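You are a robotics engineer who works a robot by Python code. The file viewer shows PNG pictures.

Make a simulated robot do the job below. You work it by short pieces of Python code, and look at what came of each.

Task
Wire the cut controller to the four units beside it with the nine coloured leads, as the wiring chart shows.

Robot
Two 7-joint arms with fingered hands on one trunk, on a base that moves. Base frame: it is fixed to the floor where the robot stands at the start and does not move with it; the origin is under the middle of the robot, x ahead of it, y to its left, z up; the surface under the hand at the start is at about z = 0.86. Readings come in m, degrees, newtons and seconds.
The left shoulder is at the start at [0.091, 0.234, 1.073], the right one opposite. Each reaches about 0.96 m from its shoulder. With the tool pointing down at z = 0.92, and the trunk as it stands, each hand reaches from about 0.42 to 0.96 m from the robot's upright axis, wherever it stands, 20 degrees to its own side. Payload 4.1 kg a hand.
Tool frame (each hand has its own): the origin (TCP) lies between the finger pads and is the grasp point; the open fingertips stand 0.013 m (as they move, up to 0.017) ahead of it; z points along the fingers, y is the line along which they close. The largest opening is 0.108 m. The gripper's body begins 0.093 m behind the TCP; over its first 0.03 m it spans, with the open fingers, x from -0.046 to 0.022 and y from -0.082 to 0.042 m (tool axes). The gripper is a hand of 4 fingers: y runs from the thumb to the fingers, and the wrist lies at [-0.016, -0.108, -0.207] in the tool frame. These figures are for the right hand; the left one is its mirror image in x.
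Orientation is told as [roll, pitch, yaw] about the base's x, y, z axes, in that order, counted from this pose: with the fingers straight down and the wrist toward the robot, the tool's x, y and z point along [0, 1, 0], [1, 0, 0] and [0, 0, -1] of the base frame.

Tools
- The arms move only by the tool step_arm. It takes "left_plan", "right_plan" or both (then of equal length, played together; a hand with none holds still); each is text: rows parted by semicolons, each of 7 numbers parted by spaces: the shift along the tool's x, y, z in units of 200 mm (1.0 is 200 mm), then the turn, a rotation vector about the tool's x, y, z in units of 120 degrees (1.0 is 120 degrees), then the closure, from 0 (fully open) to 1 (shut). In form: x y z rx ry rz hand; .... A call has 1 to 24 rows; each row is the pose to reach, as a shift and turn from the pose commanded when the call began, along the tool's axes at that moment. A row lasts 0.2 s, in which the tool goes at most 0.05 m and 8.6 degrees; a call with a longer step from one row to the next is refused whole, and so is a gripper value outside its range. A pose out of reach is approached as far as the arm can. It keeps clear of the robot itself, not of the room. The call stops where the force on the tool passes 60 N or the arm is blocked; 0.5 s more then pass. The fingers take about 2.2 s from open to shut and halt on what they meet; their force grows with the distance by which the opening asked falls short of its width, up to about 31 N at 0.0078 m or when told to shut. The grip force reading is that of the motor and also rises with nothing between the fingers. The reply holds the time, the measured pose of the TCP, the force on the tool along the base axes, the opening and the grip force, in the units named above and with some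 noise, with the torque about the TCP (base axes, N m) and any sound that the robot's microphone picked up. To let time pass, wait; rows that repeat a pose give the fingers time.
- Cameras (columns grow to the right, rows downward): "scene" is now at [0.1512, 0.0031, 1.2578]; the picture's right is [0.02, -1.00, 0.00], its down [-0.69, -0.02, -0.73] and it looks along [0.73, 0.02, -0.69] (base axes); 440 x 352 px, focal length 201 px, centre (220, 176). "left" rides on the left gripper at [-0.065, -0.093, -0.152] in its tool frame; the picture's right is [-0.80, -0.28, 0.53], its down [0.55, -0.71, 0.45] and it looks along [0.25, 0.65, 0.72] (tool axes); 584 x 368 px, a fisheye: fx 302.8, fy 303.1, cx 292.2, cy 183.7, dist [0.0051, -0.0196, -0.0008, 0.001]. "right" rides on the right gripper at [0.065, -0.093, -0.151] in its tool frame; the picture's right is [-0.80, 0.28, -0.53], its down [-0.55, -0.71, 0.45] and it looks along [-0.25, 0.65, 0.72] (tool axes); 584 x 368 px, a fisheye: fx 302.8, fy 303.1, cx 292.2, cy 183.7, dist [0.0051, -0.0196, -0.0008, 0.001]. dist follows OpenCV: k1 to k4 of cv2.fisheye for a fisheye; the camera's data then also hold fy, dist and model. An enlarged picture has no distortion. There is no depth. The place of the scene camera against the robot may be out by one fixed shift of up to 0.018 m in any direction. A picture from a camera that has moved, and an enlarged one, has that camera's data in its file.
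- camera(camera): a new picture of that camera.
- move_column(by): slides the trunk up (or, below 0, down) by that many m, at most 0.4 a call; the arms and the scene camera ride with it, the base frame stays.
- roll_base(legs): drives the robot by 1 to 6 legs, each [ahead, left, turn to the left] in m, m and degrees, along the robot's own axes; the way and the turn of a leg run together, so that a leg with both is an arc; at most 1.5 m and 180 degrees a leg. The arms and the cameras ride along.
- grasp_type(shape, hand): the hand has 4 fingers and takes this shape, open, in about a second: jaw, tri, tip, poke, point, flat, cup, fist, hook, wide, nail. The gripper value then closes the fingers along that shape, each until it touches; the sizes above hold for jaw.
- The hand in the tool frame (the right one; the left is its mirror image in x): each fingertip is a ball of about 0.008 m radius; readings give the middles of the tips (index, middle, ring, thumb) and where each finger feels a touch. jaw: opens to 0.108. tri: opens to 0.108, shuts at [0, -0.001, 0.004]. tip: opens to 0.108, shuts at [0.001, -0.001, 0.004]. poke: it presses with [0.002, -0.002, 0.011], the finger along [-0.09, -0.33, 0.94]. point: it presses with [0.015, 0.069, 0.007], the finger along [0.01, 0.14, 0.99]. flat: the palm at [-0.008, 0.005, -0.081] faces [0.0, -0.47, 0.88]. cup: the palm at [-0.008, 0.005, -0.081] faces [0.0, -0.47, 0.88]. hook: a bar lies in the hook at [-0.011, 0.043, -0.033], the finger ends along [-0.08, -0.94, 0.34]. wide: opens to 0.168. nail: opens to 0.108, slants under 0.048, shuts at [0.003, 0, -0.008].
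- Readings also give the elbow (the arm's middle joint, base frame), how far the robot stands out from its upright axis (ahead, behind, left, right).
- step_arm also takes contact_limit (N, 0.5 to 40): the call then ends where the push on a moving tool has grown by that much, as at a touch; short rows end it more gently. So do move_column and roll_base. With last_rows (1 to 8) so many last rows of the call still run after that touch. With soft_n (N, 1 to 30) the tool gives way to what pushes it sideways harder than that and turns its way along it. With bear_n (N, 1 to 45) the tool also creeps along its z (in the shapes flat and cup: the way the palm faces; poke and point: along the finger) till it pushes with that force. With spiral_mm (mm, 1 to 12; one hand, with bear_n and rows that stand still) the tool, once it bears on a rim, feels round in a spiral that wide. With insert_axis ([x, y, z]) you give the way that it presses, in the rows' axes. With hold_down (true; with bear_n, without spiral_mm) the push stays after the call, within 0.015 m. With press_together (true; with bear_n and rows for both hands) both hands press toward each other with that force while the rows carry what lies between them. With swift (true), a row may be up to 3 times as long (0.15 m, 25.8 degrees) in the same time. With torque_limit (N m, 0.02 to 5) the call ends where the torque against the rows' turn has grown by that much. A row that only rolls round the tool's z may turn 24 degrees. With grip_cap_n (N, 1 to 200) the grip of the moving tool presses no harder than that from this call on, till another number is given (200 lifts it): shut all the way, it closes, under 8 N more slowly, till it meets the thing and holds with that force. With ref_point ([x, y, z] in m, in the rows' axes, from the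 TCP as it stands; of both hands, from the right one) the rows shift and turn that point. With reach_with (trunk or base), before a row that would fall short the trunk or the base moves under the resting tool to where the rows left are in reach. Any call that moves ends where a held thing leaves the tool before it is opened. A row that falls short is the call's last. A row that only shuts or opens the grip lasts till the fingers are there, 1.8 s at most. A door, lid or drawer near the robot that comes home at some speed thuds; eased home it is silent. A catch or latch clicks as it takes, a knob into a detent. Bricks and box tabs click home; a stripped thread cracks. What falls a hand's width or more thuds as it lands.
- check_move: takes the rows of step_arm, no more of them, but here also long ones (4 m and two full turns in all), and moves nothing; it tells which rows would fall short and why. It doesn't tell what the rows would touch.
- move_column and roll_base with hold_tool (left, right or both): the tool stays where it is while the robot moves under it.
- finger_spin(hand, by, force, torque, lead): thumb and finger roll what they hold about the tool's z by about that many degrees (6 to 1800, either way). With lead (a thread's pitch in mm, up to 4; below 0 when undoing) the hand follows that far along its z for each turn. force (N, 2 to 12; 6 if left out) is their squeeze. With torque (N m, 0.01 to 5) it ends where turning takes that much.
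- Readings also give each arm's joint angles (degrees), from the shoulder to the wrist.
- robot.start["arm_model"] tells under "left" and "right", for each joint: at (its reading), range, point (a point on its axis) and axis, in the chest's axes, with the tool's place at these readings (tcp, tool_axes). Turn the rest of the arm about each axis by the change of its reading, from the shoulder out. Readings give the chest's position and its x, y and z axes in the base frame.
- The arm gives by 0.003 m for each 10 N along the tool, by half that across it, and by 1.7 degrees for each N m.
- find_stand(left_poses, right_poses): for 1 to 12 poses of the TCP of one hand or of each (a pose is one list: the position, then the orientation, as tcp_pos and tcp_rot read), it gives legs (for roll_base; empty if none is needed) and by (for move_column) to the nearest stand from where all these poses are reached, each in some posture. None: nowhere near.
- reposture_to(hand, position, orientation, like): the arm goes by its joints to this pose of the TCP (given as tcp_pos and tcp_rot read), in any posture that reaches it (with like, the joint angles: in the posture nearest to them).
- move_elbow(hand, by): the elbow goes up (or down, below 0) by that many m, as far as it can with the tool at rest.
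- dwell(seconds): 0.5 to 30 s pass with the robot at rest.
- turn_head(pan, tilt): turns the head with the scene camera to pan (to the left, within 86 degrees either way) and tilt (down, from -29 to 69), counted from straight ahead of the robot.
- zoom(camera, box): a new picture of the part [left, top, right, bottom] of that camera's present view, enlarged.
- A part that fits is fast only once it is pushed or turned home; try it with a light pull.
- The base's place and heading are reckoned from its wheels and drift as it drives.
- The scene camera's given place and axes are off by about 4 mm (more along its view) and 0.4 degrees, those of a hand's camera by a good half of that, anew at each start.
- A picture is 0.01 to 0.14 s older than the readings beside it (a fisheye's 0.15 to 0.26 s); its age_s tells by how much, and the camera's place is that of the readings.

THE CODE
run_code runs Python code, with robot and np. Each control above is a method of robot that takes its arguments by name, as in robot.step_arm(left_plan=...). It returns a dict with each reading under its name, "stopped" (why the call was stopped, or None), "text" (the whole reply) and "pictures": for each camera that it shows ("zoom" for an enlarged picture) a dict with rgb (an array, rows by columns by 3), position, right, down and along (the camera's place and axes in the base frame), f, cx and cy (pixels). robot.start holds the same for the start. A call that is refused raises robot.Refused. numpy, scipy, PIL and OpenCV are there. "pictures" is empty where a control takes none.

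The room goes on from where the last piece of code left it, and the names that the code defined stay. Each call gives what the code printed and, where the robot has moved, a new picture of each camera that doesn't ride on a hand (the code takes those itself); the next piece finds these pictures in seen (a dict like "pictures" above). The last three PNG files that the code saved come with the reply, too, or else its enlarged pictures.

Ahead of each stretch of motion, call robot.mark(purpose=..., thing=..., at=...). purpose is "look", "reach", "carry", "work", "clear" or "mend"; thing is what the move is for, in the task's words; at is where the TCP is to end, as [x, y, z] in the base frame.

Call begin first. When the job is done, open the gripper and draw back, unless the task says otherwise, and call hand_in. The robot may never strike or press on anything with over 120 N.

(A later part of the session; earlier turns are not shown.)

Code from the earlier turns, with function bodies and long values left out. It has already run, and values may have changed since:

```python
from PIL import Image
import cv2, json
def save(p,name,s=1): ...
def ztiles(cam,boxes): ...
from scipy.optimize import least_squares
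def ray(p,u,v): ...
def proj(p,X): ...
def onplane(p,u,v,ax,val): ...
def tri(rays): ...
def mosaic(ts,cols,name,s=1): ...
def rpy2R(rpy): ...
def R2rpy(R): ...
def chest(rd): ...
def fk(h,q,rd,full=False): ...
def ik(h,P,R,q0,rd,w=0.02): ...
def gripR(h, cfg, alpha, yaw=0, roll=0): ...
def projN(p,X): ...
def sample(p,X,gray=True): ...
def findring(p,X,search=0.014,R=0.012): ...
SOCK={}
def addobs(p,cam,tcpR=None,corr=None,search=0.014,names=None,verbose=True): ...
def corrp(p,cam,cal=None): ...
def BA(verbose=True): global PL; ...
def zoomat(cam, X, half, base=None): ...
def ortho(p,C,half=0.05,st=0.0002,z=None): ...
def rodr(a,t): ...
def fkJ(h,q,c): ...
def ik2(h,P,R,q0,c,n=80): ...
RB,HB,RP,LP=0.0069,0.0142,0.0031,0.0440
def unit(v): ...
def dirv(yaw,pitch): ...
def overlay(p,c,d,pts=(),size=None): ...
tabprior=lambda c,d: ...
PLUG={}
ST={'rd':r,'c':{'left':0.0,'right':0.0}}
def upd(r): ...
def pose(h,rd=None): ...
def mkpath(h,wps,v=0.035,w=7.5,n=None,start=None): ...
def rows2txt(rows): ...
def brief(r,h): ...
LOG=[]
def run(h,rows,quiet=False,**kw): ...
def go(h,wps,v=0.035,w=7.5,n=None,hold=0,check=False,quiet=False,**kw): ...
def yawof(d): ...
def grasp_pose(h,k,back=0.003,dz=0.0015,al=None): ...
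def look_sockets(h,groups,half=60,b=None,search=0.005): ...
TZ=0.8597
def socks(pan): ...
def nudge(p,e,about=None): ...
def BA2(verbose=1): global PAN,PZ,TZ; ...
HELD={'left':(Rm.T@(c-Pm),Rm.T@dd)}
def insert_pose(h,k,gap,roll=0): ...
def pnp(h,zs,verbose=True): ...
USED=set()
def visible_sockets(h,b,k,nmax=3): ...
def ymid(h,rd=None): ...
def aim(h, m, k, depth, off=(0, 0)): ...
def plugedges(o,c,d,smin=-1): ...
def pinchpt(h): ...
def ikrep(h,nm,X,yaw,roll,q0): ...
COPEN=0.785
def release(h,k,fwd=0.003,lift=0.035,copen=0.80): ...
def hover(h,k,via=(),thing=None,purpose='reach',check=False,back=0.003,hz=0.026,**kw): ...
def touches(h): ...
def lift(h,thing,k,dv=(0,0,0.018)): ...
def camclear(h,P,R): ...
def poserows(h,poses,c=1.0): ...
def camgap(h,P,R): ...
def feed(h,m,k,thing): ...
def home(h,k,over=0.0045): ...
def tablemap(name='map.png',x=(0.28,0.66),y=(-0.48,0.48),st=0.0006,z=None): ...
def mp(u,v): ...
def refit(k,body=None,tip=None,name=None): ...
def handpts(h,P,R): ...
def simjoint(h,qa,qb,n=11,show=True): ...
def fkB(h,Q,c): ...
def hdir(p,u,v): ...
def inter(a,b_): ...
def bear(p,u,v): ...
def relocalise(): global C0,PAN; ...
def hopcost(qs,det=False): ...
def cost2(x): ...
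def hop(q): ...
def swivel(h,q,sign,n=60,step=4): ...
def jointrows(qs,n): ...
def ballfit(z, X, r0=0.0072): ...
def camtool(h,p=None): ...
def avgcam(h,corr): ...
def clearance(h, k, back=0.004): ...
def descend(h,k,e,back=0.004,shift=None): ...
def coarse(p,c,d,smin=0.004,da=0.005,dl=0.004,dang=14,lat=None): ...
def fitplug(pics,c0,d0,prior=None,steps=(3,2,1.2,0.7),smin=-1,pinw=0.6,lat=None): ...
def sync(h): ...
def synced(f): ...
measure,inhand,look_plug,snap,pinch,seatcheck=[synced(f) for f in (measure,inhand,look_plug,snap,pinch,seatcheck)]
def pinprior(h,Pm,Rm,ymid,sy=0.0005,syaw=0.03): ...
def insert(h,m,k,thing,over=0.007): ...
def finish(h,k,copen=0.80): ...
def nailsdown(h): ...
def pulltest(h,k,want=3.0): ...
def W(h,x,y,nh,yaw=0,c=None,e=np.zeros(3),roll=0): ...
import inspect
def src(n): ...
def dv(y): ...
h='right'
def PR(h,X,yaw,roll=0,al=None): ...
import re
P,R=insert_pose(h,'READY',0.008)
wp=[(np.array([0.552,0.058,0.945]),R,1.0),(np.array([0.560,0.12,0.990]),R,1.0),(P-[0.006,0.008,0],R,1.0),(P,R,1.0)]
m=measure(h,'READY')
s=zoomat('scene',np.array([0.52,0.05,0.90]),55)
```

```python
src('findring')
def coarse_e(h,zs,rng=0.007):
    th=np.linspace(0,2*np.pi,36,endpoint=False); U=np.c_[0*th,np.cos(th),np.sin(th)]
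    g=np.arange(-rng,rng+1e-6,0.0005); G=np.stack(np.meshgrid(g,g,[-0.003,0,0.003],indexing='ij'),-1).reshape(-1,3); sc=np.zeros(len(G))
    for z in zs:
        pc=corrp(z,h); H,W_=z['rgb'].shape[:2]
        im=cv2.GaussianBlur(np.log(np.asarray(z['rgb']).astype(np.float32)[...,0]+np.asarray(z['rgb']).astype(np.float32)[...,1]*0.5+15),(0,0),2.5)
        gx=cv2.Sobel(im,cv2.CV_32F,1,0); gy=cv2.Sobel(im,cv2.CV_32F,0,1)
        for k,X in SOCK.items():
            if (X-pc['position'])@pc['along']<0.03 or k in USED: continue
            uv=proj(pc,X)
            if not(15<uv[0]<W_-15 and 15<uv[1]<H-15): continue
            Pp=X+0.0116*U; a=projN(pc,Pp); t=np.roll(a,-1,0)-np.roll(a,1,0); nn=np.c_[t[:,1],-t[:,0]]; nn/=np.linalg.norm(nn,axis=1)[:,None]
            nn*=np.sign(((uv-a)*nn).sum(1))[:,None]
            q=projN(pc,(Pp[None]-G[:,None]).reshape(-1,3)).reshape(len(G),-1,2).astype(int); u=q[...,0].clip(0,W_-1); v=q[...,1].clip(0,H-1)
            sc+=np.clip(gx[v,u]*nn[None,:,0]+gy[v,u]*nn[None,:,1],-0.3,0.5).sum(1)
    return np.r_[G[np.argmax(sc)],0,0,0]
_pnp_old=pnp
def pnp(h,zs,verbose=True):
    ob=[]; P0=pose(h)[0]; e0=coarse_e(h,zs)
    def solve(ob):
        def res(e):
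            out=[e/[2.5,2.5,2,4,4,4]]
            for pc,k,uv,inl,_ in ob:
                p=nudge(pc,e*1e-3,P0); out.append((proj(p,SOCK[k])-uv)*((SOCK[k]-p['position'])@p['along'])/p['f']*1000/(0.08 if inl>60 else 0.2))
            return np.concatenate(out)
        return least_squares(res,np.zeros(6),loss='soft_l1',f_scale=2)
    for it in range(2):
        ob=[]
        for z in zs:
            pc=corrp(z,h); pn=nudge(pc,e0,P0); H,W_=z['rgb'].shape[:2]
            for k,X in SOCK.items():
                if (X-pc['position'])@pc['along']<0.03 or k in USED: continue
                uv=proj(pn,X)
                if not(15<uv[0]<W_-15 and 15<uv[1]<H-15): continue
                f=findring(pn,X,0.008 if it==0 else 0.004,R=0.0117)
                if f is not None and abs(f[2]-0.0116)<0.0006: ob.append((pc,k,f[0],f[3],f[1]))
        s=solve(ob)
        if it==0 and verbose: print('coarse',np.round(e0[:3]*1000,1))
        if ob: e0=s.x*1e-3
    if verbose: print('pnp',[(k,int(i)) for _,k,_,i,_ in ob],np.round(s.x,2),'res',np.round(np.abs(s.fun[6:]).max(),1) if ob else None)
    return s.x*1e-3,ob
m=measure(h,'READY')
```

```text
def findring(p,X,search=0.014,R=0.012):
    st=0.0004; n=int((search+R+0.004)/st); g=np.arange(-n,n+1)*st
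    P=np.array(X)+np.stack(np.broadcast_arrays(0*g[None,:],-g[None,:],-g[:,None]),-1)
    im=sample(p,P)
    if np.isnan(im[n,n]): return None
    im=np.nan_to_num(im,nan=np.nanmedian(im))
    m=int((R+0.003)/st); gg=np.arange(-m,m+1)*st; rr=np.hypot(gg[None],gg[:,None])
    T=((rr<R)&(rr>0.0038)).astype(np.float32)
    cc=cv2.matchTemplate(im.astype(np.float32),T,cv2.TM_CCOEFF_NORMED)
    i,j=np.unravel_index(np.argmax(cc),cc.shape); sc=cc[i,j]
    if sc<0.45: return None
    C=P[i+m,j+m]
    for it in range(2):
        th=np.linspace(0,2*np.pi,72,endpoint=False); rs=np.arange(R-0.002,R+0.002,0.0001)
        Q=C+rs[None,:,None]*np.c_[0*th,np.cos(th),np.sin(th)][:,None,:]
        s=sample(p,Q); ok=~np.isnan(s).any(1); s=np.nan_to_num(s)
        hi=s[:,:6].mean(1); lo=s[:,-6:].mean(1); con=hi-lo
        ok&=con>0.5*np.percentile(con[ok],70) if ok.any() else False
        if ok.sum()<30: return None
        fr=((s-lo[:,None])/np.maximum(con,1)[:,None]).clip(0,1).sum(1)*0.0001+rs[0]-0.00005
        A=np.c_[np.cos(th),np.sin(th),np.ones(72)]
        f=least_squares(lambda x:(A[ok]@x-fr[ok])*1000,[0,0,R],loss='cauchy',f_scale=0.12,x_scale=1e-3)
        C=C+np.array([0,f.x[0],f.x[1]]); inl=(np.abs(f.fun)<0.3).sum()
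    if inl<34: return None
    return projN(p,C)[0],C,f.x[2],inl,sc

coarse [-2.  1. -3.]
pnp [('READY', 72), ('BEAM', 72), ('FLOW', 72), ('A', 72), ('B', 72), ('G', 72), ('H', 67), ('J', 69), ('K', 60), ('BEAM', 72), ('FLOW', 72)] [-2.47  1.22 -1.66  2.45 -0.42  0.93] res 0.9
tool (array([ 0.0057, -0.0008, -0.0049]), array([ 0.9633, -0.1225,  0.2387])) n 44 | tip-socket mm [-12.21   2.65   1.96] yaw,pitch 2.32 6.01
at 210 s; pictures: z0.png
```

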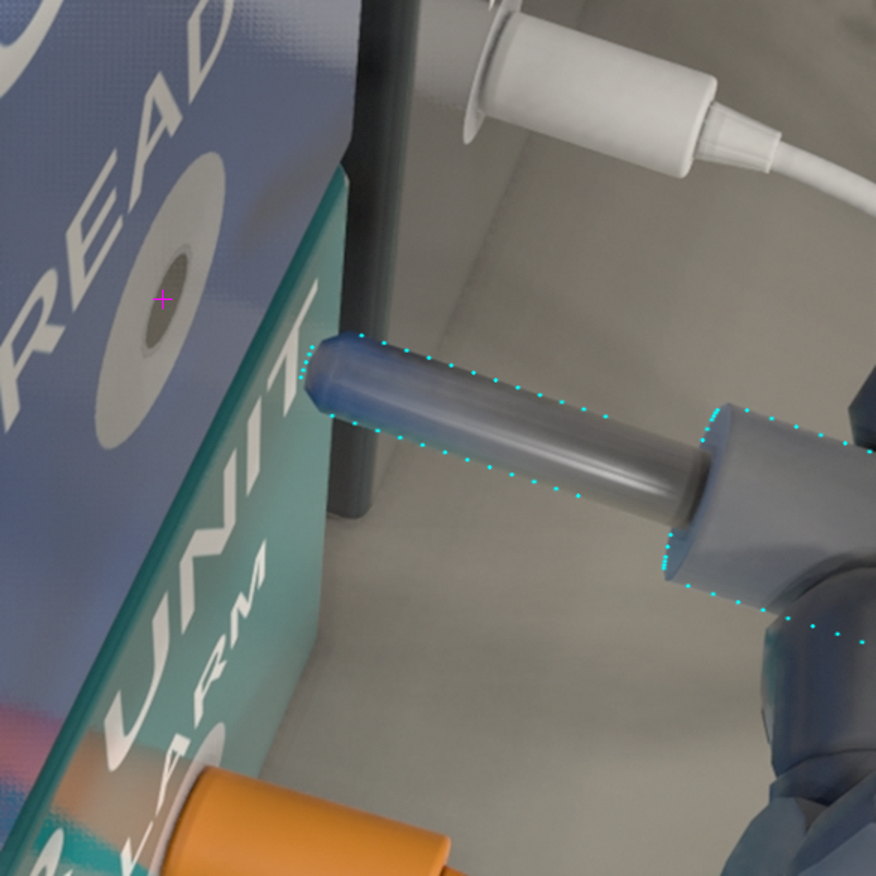

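```python
r=go(h,[aim(h,m,'READY',-0.005)],v=0.005,w=3,hold=2)
m=measure(h,'READY'); camclear(h,*aim(h,m,'READY',0.03))
s=zoomat('scene',SOCK['READY']-[0.03,0,0],25); save(s,'z2.png',2)
```

```text
right t 211.3 stop None pos [0.5869, 0.1788, 1.0] rot [13.9, -0.5, -97.0] F [-0.2, -0.5, -0.8] T [-0.01, 0.0, 0.01] gap 0.0073 grip 11.3
   q [120.7, 40.5, -109.6, 80.9, -80.6, 101.5, -26.7] elbow [0.3551, 0.0299, 1.2937]
   | left_mean force: [0.49, 0.11, -0.08]
   | right_mean force: [0.05, 0.05, -0.41]
   | right_touch: [[0.002, 0.007, -0.0071], -, -, [0.0016, -0.0078, -0.0075]]
   | right joints allow a turn about the tool's z of: [220.0, -140.0]
settled by [ 2.3 -1.8  0.5]
coarse [-4.   0.5  0. ]
pnp [('READY', 65), ('BEAM', 72), ('FLOW', 58), ('A', 52), ('B', 56), ('G', 37), ('BEAM', 72), ('FLOW', 56)] [-3.82  0.37 -0.52  0.66  0.68  0.56] res 0.7
tool (array([ 0.0055, -0.0005, -0.0044]), array([ 0.9629, -0.1158,  0.2439])) n 49 | tip-socket mm [-5.14  0.31 -0.86] yaw,pitch -0.19 -0.39
camera housing: gap to panel -39.2 mm, lowest z 1.152, optical centre gap -22.4
at 211 s; pictures: scene, z0.png, z2.png
```

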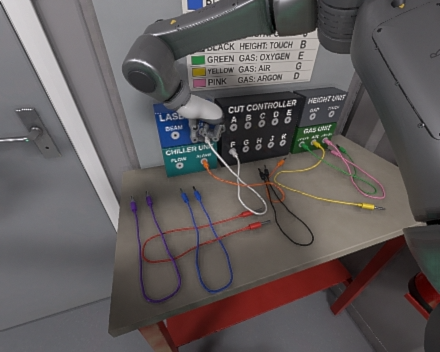

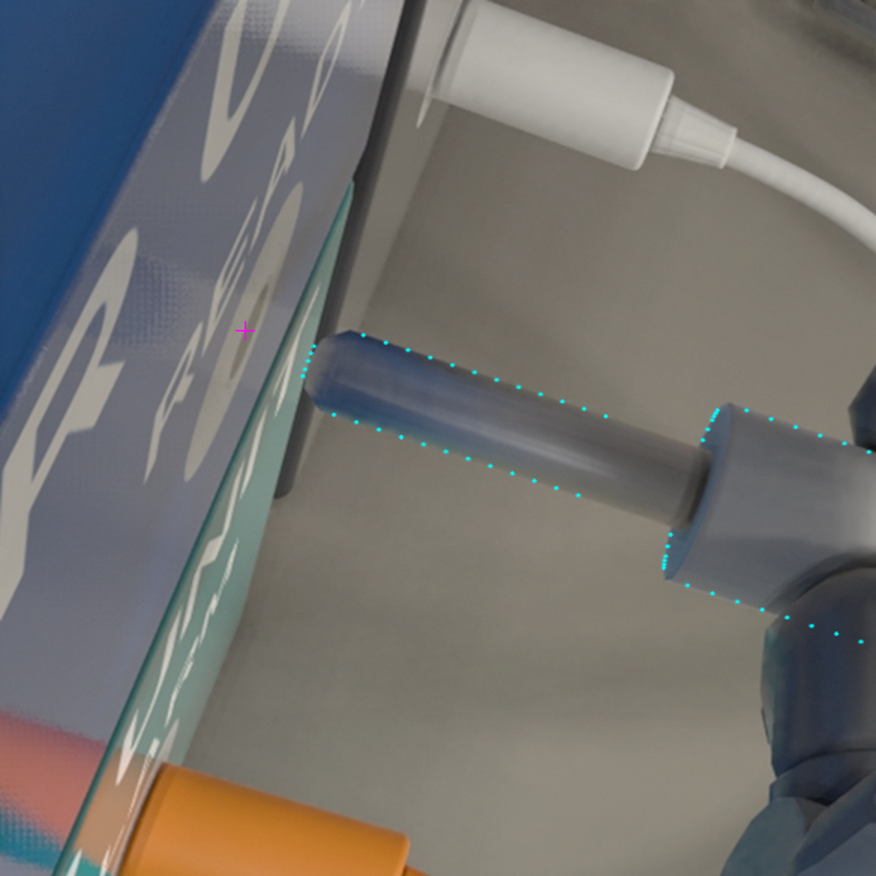

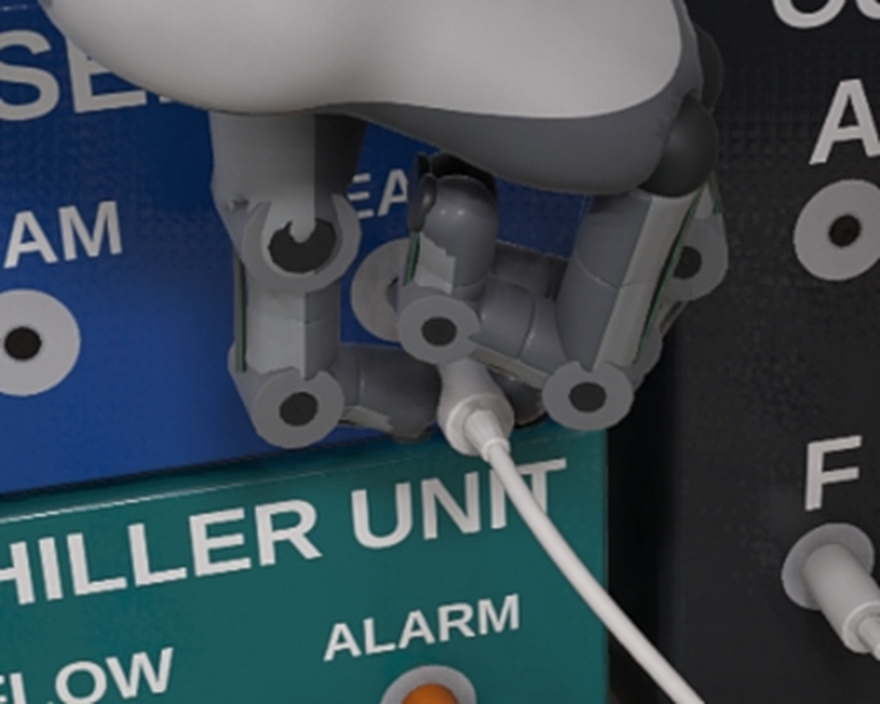

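```python
ok=insert(h,m,'READY','white plug'); print(ok)
s=zoomat('scene',SOCK['READY']-[0.02,0,0],25); save(s,'z2.png',2)
Pm,Rm=pose(h); print('depth est',(Pm+m['e'][:3]+Rm@(HELD[h][0]+LP*HELD[h][1])-SOCK['READY'])*1000)
```

```text
right t 213.6 stop None pos [0.6041, 0.1768, 0.9998] rot [14.2, -0.7, -97.0] F [-4.1, 0.2, -1.0] T [-0.02, -0.04, -0.03] gap 0.0071 grip 19.5
   q [120.0, 39.4, -109.8, 77.3, -81.5, 101.3, -29.1] elbow [0.3593, 0.0355, 1.29]
   | right_touch: [[0.0023, 0.0067, -0.0072], -, -, [0.002, -0.0065, -0.0066]]
   | right joints allow a turn about the tool's z of: [220.0, -140.0]
depth by readings 9.8 mm
lean 0.0 cam gap 50.0
right t 216.4 stop stopped in row 11 (right hand): the force on the tool changed by as much as was asked; the commanded pose now lies on the row's line, as far along as the tool got pos [0.6236, 0.1776, 0.9994] rot [14.4, -0.6, -96.9] F [-6.9, -0.6, 0.6] T [0.0, -0.06, 0.05] gap 0.0058 grip 26.0
   q [119.4, 37.5, -110.8, 72.5, -81.7, 100.5, -32.1] elbow [0.3675, 0.0446, 1.2865]
   | left_mean force: [-0.04, -0.23, 0.33]
   | right_mean force: [-18.43, -0.57, -1.44]
   | right_touch: [[0.0023, 0.0075, -0.0054], -, -, [0.0032, -0.0056, -0.0065]]
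   | right joints allow a turn about the tool's z of: [220.0, -130.0]
   | heard: snap
   | stopped in row 11 (right hand): the force on the tool changed by as much as was asked; the commanded pose now lies on the row's line, as far along as the tool got
settled by [ 1.6 -0.6  2.7]
True
depth est [30.8365  0.2949  1.2086]
at 216 s; pictures: scene, z0.png, z2.png
```

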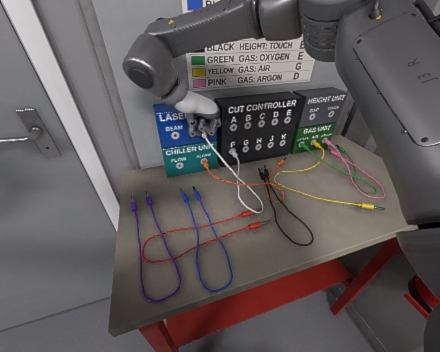

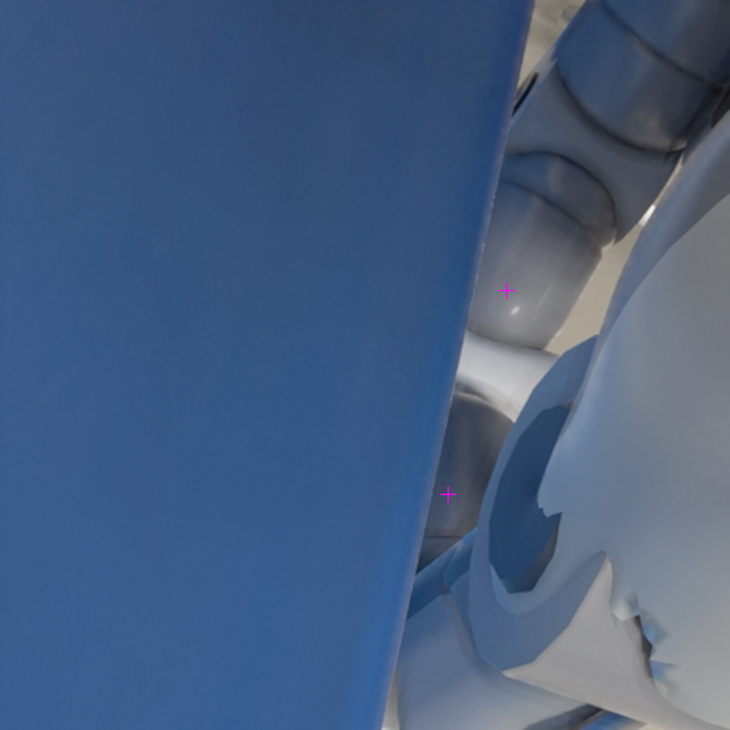

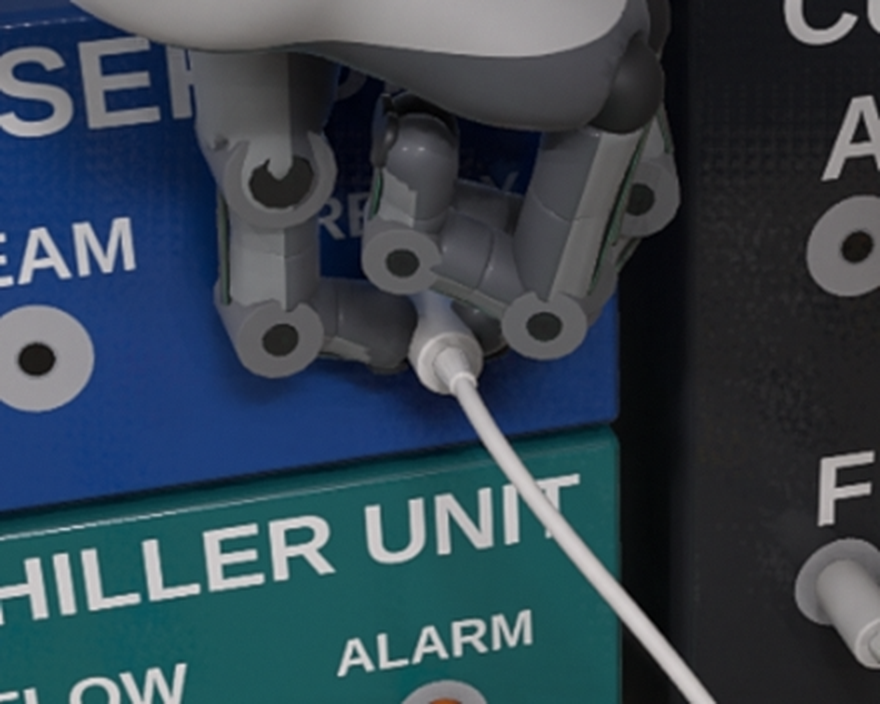

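```python
print(finish(h,'READY',copen=0.82))
PLUG.pop('whiteR',None)
tablemap()
s=zoomat('scene',SOCK['READY']-[0.02,0,0],25); save(s,'z2.png',2)
```

```text
right t 218.1 stop None pos [0.6227, 0.177, 1.0011] rot [14.3, -0.6, -96.9] F [4.2, 0.2, -0.3] T [-0.01, 0.03, 0.01] gap 0.0053 grip 26.1
   q [119.6, 37.8, -110.7, 73.1, -81.7, 100.6, -31.8] elbow [0.3637, 0.0428, 1.2865]
   | left_mean force: [0.04, -0.03, 0.12]
   | right_mean force: [3.64, 0.05, 0.22]
   | right_touch: [[0.002, 0.0069, -0.0065], -, -, [0.0021, -0.006, -0.0065]]
   | right joints allow a turn about the tool's z of: [220.0, -130.0]
settled by [ 1.4 -1.1 -0.2]
pull 3.6 N
right t 220.7 stop None pos [0.6011, 0.1797, 1.0343] rot [14.4, -0.6, -96.9] F [1.0, -0.1, 0.3] T [0.0, 0.06, 0.03] gap 0.0211 grip 0.1
   q [122.8, 40.0, -109.5, 76.2, -80.2, 103.4, -31.3] elbow [0.3497, 0.0379, 1.3068]
   | right joints allow a turn about the tool's z of: [220.0, -130.0]
True
at 221 s; pictures: scene, z1.png, map.png, z2.png
```

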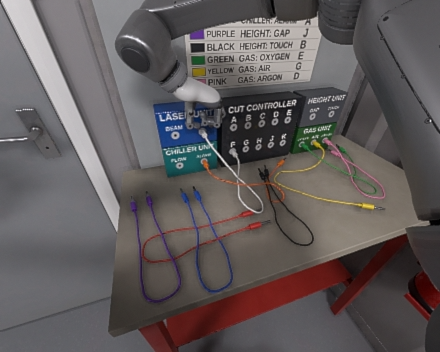

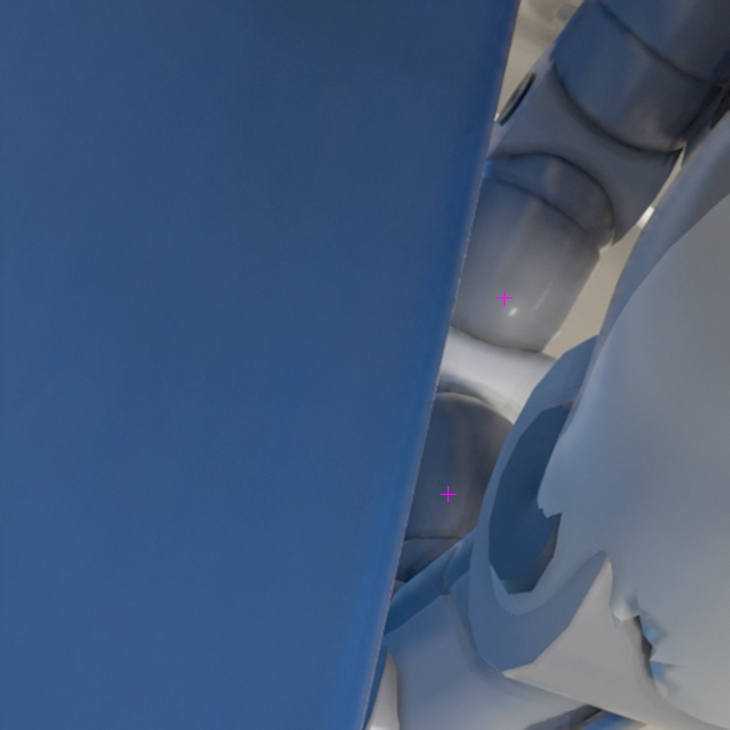

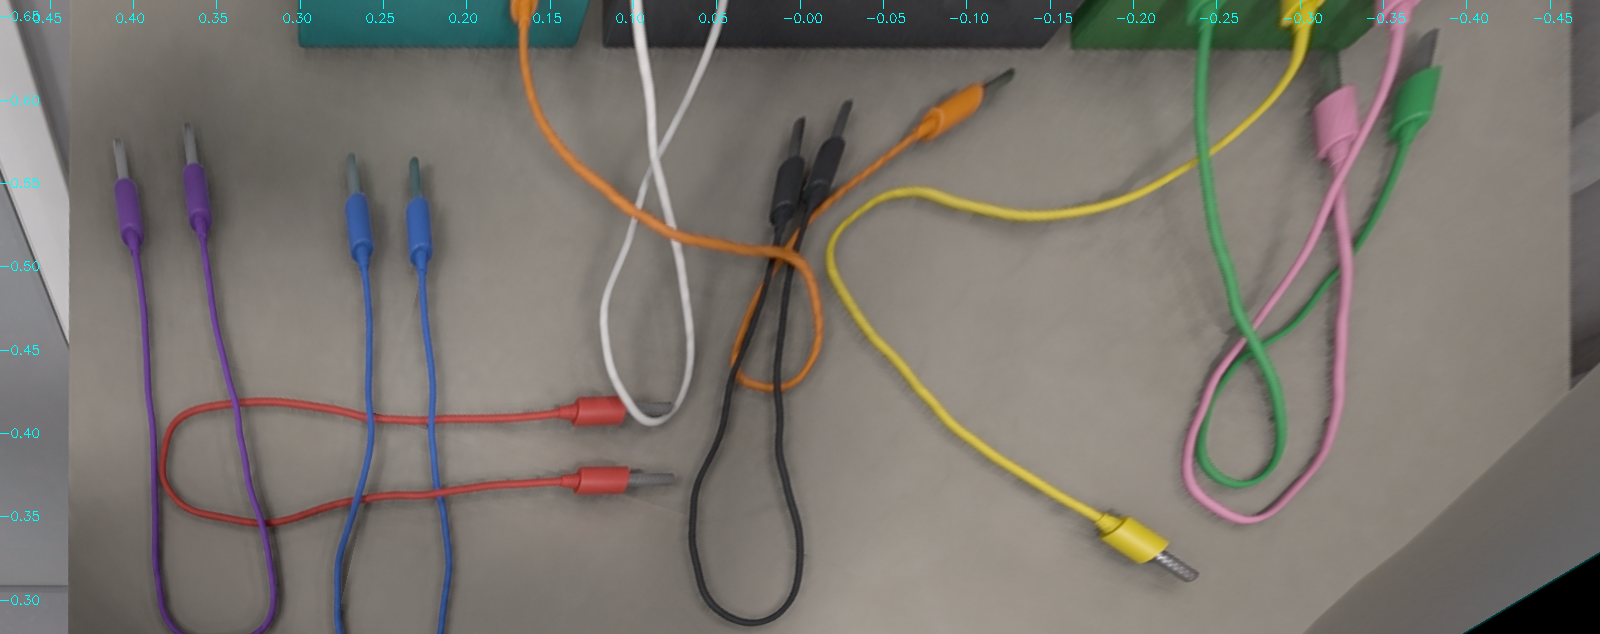

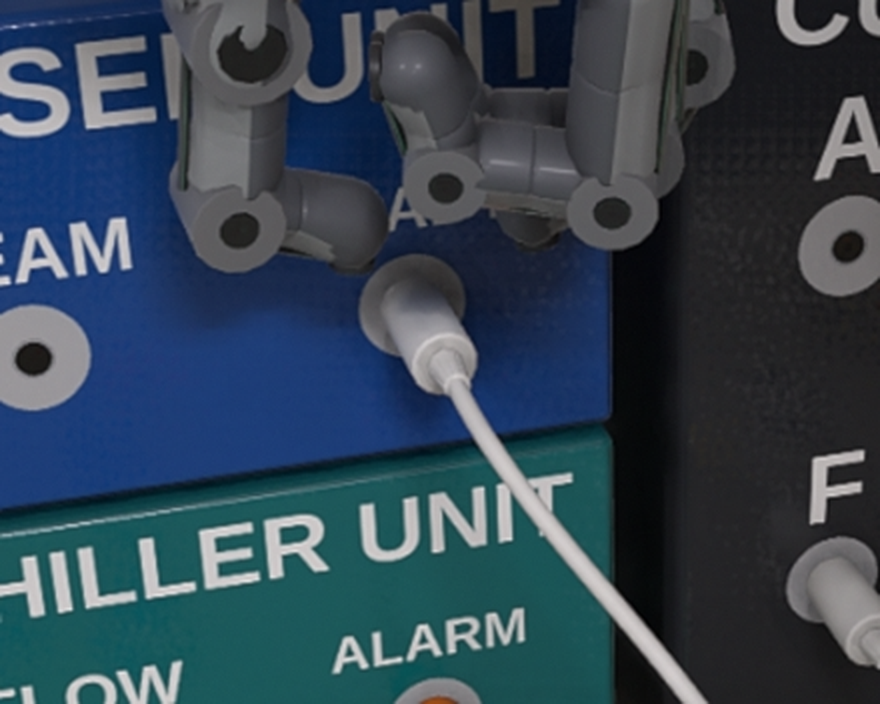

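```python
ims=[refit('blackL',(788,187),(801,119)),refit('blackR',(827,167),(848,103)),refit('orangeL',(955,110),(1013,71)),refit('yellowN',(1138,538),(1195,576)),refit('blueL'),refit('blueR')]
mosaic(ims,3,'z0.png',1.5)
s=zoomat('scene',np.array([0.535,-0.005,0.868]),22); save(s,'z2.png',2)
c,d=PLUG['blackL']; n=np.cross(d,[0,0,1]); c2,d2=PLUG['blackR']
for s_ in (-0.028,-0.014,0,0.014,0.044): v=c2+s_*d2-c; print(s_,round(v@d*1000,1),round(v@n*1000,1))
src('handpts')
```

```text
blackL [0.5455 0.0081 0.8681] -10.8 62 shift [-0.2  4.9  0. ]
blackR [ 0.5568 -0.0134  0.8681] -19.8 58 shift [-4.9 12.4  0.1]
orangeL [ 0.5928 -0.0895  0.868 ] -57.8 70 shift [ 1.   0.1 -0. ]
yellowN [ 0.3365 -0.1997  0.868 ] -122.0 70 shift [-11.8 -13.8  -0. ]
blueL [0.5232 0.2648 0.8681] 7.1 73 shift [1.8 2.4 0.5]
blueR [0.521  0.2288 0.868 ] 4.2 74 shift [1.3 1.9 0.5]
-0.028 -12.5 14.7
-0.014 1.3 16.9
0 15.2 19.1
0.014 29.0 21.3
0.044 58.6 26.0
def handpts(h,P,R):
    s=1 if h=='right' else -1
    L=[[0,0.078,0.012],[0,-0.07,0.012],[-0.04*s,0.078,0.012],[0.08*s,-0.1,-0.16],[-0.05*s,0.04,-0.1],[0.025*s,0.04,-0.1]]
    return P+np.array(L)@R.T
at 221 s; pictures: z0.png, z2.png
```

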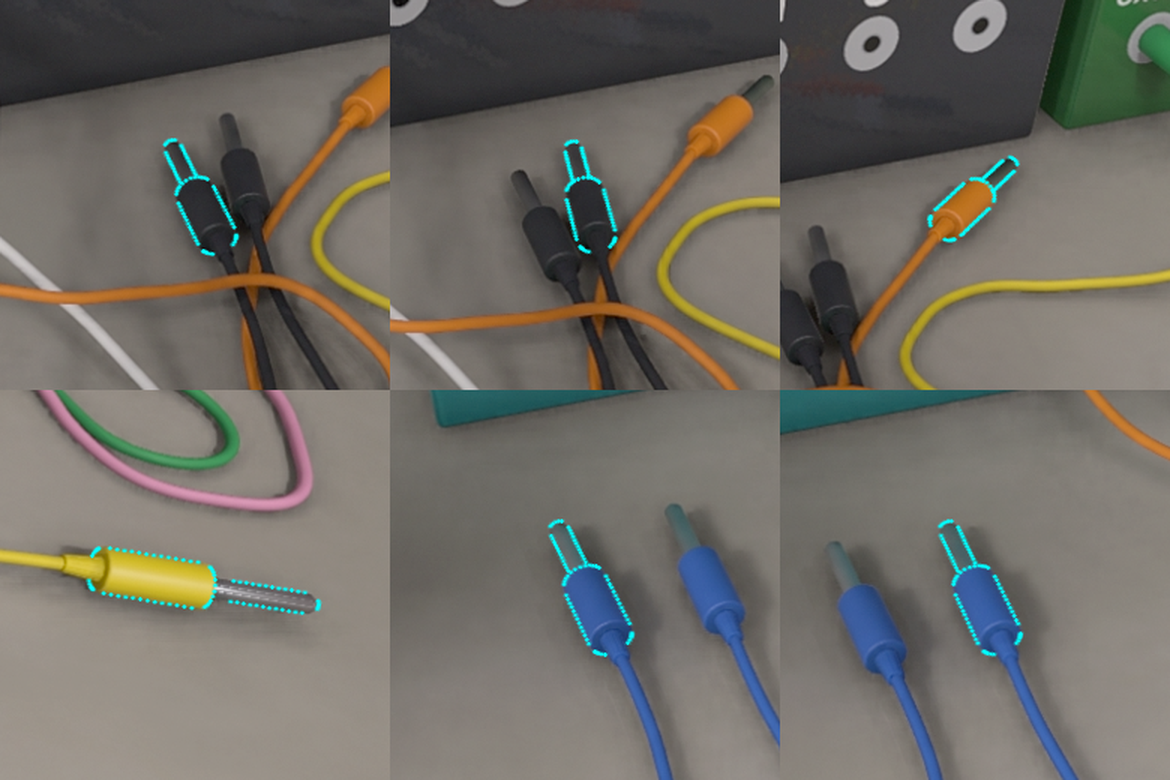

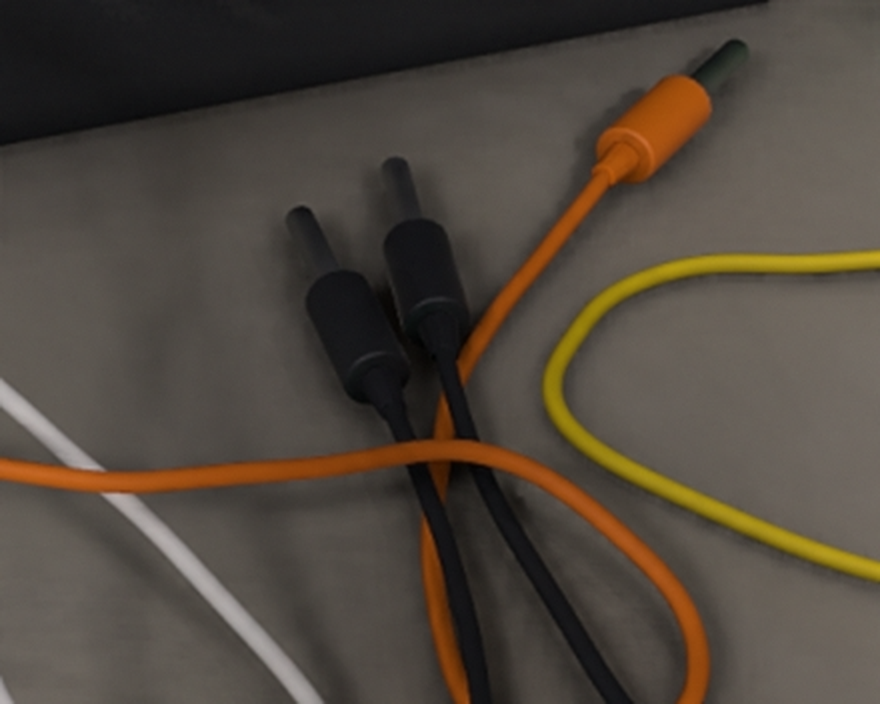

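```python
AL=17; h='right'; sync(h)
cL,dL=PLUG['blackL']; nL=np.cross(dL,[0,0,1])
def BL(a,l,z): X=cL+a*1e-3*dL+l*1e-3*nL; X[2]=TZ+0.008+z*1e-3; return X
ti=np.array([0.005,0.034,0.003]); CW=0.52
R=gripR(h,'I',AL,14); P=BL(38,11,26)-R@ti; print(P)
wp=[(np.array([0.575,0.11,1.03]),gripR(h,'I',AL,3),0.72),(P+[-0.004,0.0,0.07],R,0.56),(P,R,CW)]
go(h,wp,hold=2,check=True); camclear(h,P,R)
robot.mark(purpose='reach',thing='black plug',at=P.tolist())
r=go(h,wp,v=0.03,hold=2); print(r['right_fingertips'])
e,b=look_plug(h,'blackL',name='z0.png'); 
save(b,'z1.png',2)
s=zoomat('scene',np.array([0.56,0.02,0.90]),35); save(s,'z2.png',2)
```

```text
settled by [ 1.  -1.6  1.9]
[0.567  0.0218 0.8965]
12 rows: every row is in reach
right fingertips at the last pose, as now bent (base frame): [[0.569, 0.005, 0.903], [0.541, 0.021, 0.941], [0.521, 0.019, 0.944], [0.559, 0.04, 0.904]]
camera housing: gap to panel 61.0 mm, lowest z 1.049, optical centre gap 76.5
right t 223.5 stop None pos [0.5641, 0.0226, 0.8948] rot [16.7, 0.2, -76.1] F [0.3, 0.4, -0.4] T [0.01, -0.01, 0.02] gap 0.0518 grip 0.2
   q [113.5, 64.7, -115.9, 107.6, -105.4, 80.0, -34.2] elbow [0.3026, -0.1247, 1.2604]
   | left_mean force: [0.44, 0.01, 0.21]
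   | right_mean force: [-0.08, 0.08, 0.16]
   | right joints allow a turn about the tool's z of: [250.0, -100.0]
[[0.0001, 0.0331, -0.006], [-0.0095, -0.0042, -0.0512], [-0.0269, -0.0078, -0.06], [-0.002, -0.0341, -0.0069]]
settled by [ 1.1 -1.7  1.4]
coarse [-1. -0. -3.]
pnp [('G', 72), ('G', 40), ('H', 72), ('J', 72), ('H', 72), ('J', 72), ('K', 72)] [-1.7   0.52 -1.98  2.15  0.42  2.53] res 0.4
blackL moved mm [ 0.1 -0.  -0. ] yaw -10.8 -> -10.5 n 36
at 224 s; pictures: scene, z0.png, z1.png, z2.png
```

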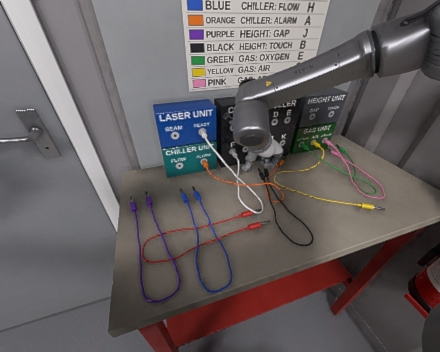

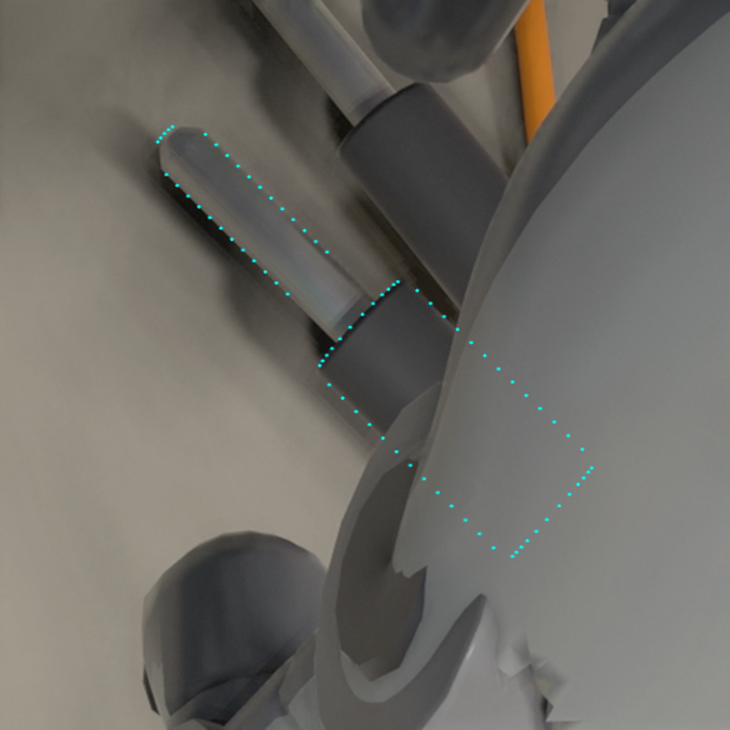

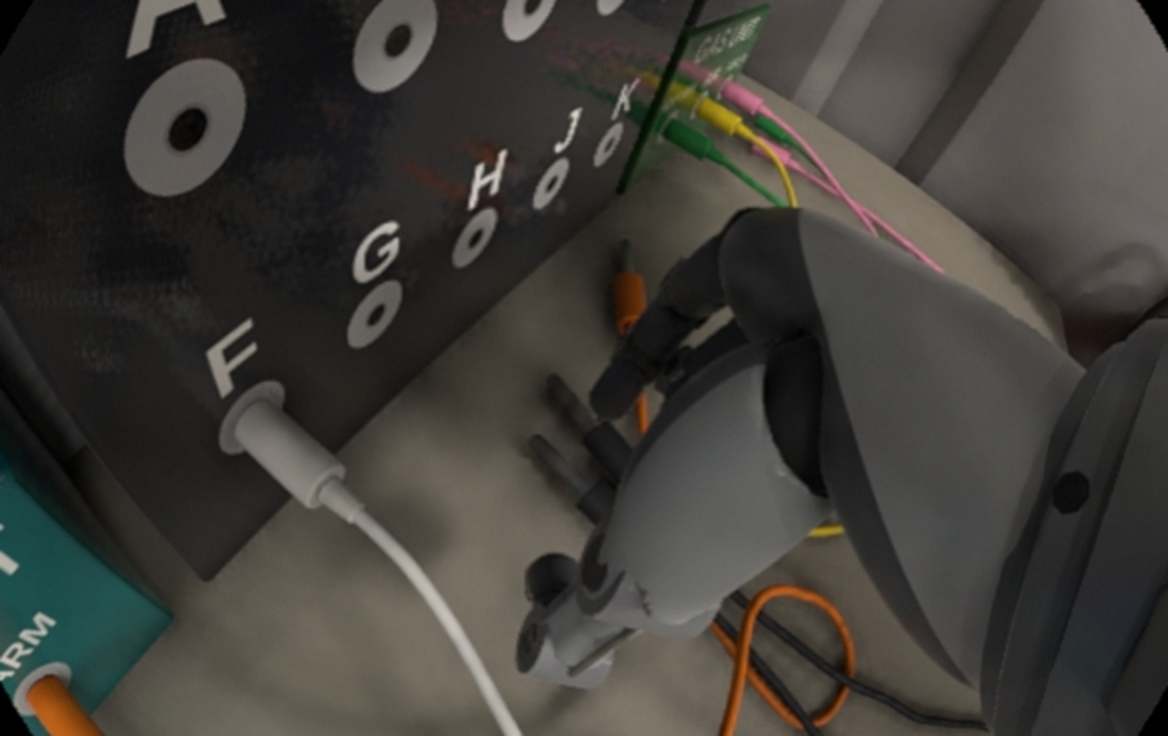

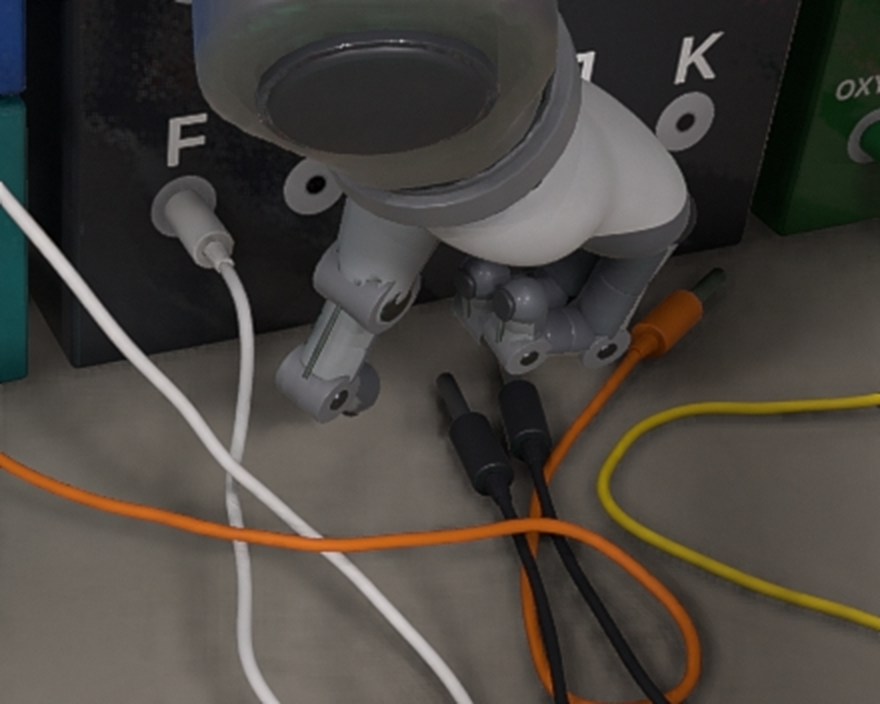

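```python
sync(h); cL,dL=PLUG['blackL']; nL=np.cross(dL,[0,0,1])
def IW(a,l,z,c=0.52,al=3,yaw=20,roll=0):
    f=(c-0.52)/0.265; t=(1-f)*np.array([0.0001,0.0331,-0.006])+f*np.array([0.0022,0.0193,-0.0072]); R=gripR(h,'I',al,yaw,roll)
    return (BL(a,l,z)-R@t-e[:3],R,c)
wp=[IW(38.5,11,17,al=7,yaw=18),IW(38.5,10.5,9),IW(38.5,9,3.5),IW(37.5,0,2.5),IW(35,-12,2.5)]
for w in wp: camclear(h,*w[:2])
r=go(h,wp,v=0.005,w=5,hold=1,contact_limit=4)
z=snap(h,'z0.png',half=90,off=0.0)
s=zoomat('scene',np.array([0.56,0.02,0.89]),30); save(s,'z2.png',2)
```

```text
camera housing: gap to panel 34.0 mm, lowest z 1.029, optical centre gap 49.7
camera housing: gap to panel 28.8 mm, lowest z 1.017, optical centre gap 44.4
camera housing: gap to panel 28.5 mm, lowest z 1.011, optical centre gap 44.2
camera housing: gap to panel 27.9 mm, lowest z 1.010, optical centre gap 43.5
camera housing: gap to panel 28.1 mm, lowest z 1.010, optical centre gap 43.8
right t 226.5 stop None pos [0.5731, 0.0455, 0.8652] rot [3.0, -0.1, -70.1] F [-0.6, -0.3, -0.3] T [0.01, -0.02, 0.0] gap 0.0518 grip 0.1
   q [111.0, 56.8, -116.6, 97.6, -97.7, 81.2, -49.8] elbow [0.3368, -0.0917, 1.2471]
   | right joints allow a turn about the tool's z of: [260.0, -80.0]
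settled by [ 2.5 -1.1  0.6]
at 227 s; pictures: scene, z0.png, z2.png
```

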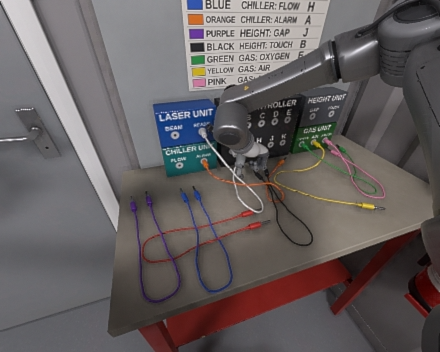

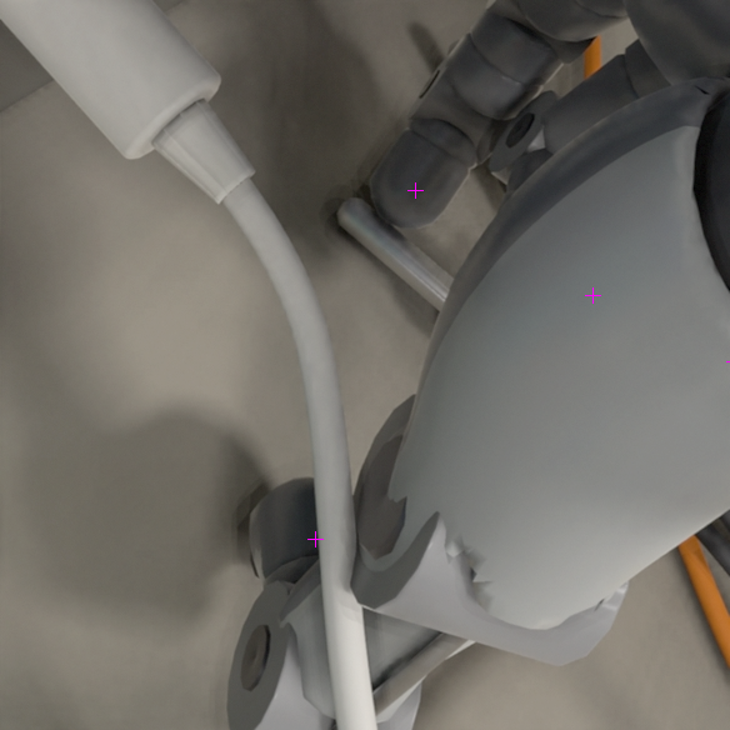

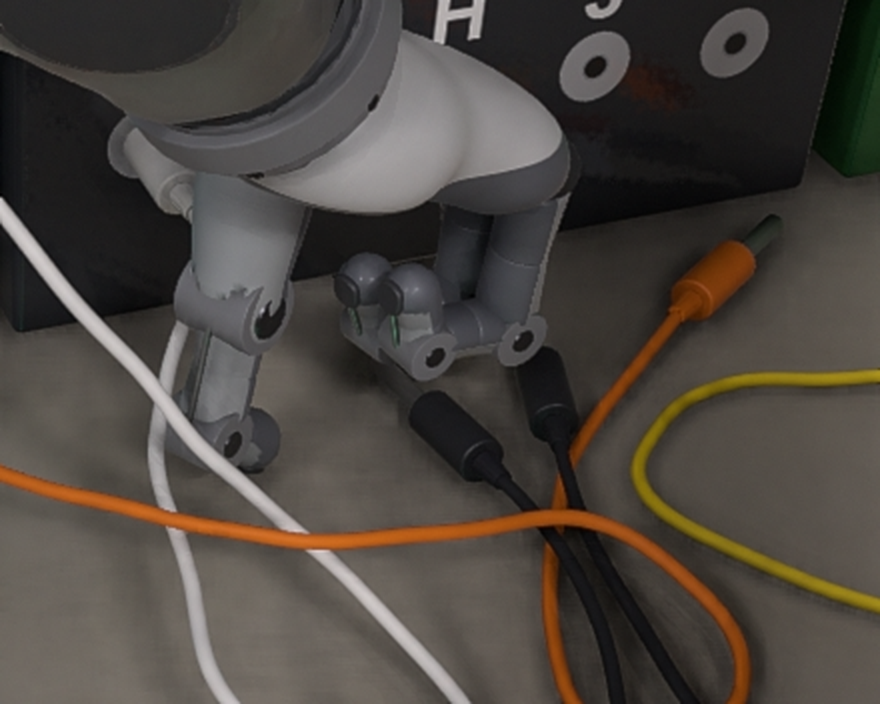

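```python
PLUG['blackL']=(BL(-1,-13,-1),dv(12))
ims=[refit('blackL'),refit('blackR')]; mosaic(ims,2,'z0.png',2)
c,d=PLUG['blackL']; n=np.cross(d,[0,0,1]); c2,d2=PLUG['blackR']
for s_ in (-0.04,-0.028,-0.014,0,0.014,0.044): v=c2+s_*d2-c; print(s_,round(v@d*1000,1),round(v@n*1000,1))
Pm,Rm=pose(h); v=Pm+e[:3]+Rm@np.array(ST['rd']['right_fingertips'][0])-c; print('index',v@d*1000,v@n*1000,v[2]*1000)
```

```text
blackL [0.5473 0.0191 0.868 ] 5.9 42 shift [ 0.4 -1.9 -0.1]
blackR [ 0.5557 -0.0139  0.8681] -21.4 36 shift [-1.  -0.4 -0. ]
-0.04 -30.6 15.3
-0.028 -19.9 20.8
-0.014 -7.5 27.3
0 5.0 33.7
0.014 17.4 40.1
0.044 44.1 53.9
index 36.848400060920234 9.237478287061661 1.7581694414504634
at 227 s; pictures: z0.png
```

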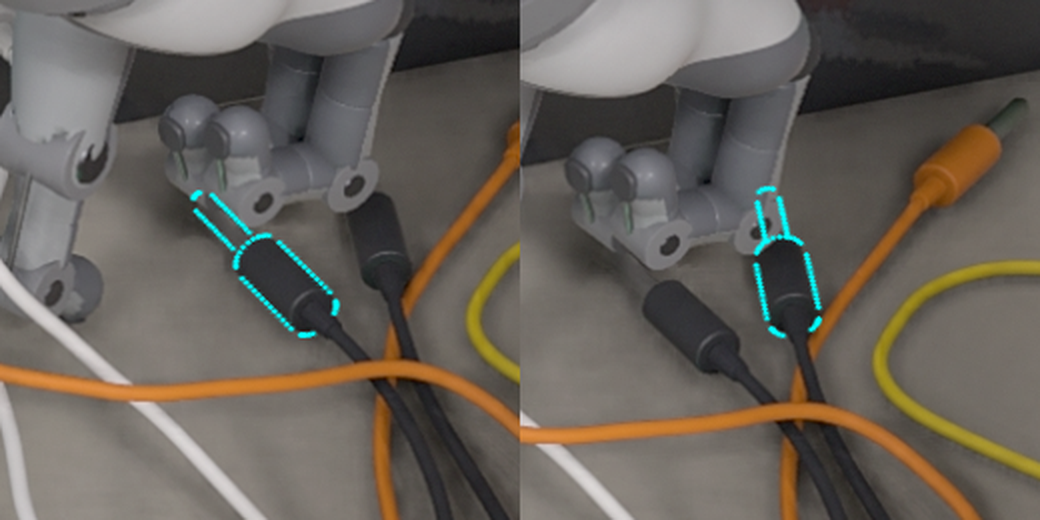

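```python
sync(h); cL,dL=PLUG['blackL']; nL=np.cross(dL,[0,0,1]); AL=12
wp=[IW(27,16,2.5,c=0.55,al=3,yaw=19),IW(13,16,2.5,c=0.60,al=4,yaw=17),IW(6,11,2.5,c=0.67,al=5,yaw=15),IW(1,2,2,c=0.75,al=8,yaw=14),IW(-3.5,-5,1.5,c=COPEN,al=12,yaw=14)]
r=go(h,wp,v=0.006,w=5,hold=1,contact_limit=4)
sync(h); Pm,Rm=pose(h); pp=Pm+Rm@pinchpt(h); print(pp)
def fit_between(h,yaws,half=60,name='z0.png'):
    sync(h); Pm,Rm=pose(h); pp=Pm+Rm@pinchpt(h); fw=unit((Rm@(gripR(h,'I',AL).T@[1,0,0]))*[1,1,0]); z=corrp(zoomat(h,pp+0.017*fw,half),h); best=None; zc=TZ+0.007+0.0012
    for yw in yaws:
        for a in (0.002,0.007):
            X=pp+a*fw+0.003*Rm[:,1]; X[2]=zc
            c,d,n=fitplug([z],X,dv(yw),lambda c,d:[(c[2]-zc)/0.0003,d[2]/0.004],steps=(4,3,2,1.2,0.7),smin=-0.004,pinw=1)
            if best is None or n>best[2]: best=(c,d,n)
    c,d,n=best; print('ahead %.1f lateral %.1f yaw %.1f (hand %.1f) n %d'%((c-pp)@d*1000,(c-pp)@Rm[:,1]*1000,yawof(d),yawof(fw),n))
    Image.fromarray(overlay(z,c,d,pts=[Pm+Rm@np.array(t) for t in ST['rd'][h+'_fingertips']])).resize((730,730)).save(name); return c,d,n
fit_between(h,(5,15,25))
s=zoomat('scene',np.array([0.55,0.02,0.89]),30); save(s,'z2.png',2)
```

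```text
right t 229.3 stop None pos [0.5367, 0.0432, 0.8646] rot [11.6, -0.1, -75.7] F [-0.3, -0.2, 0.1] T [-0.03, 0.01, -0.01] gap 0.0194 grip 0.0
   q [112.2, 60.7, -116.6, 109.2, -102.7, 81.8, -32.1] elbow [0.3203, -0.107, 1.2492]
   | right joints allow a turn about the tool's z of: [240.0, -100.0]
settled by [ 1.  -1.2  2.5]
[0.5373 0.043  0.8752]
ahead 6.5 lateral 3.3 yaw 5.1 (hand 14.2) n 48
at 230 s; pictures: scene, z0.png, z2.png
```

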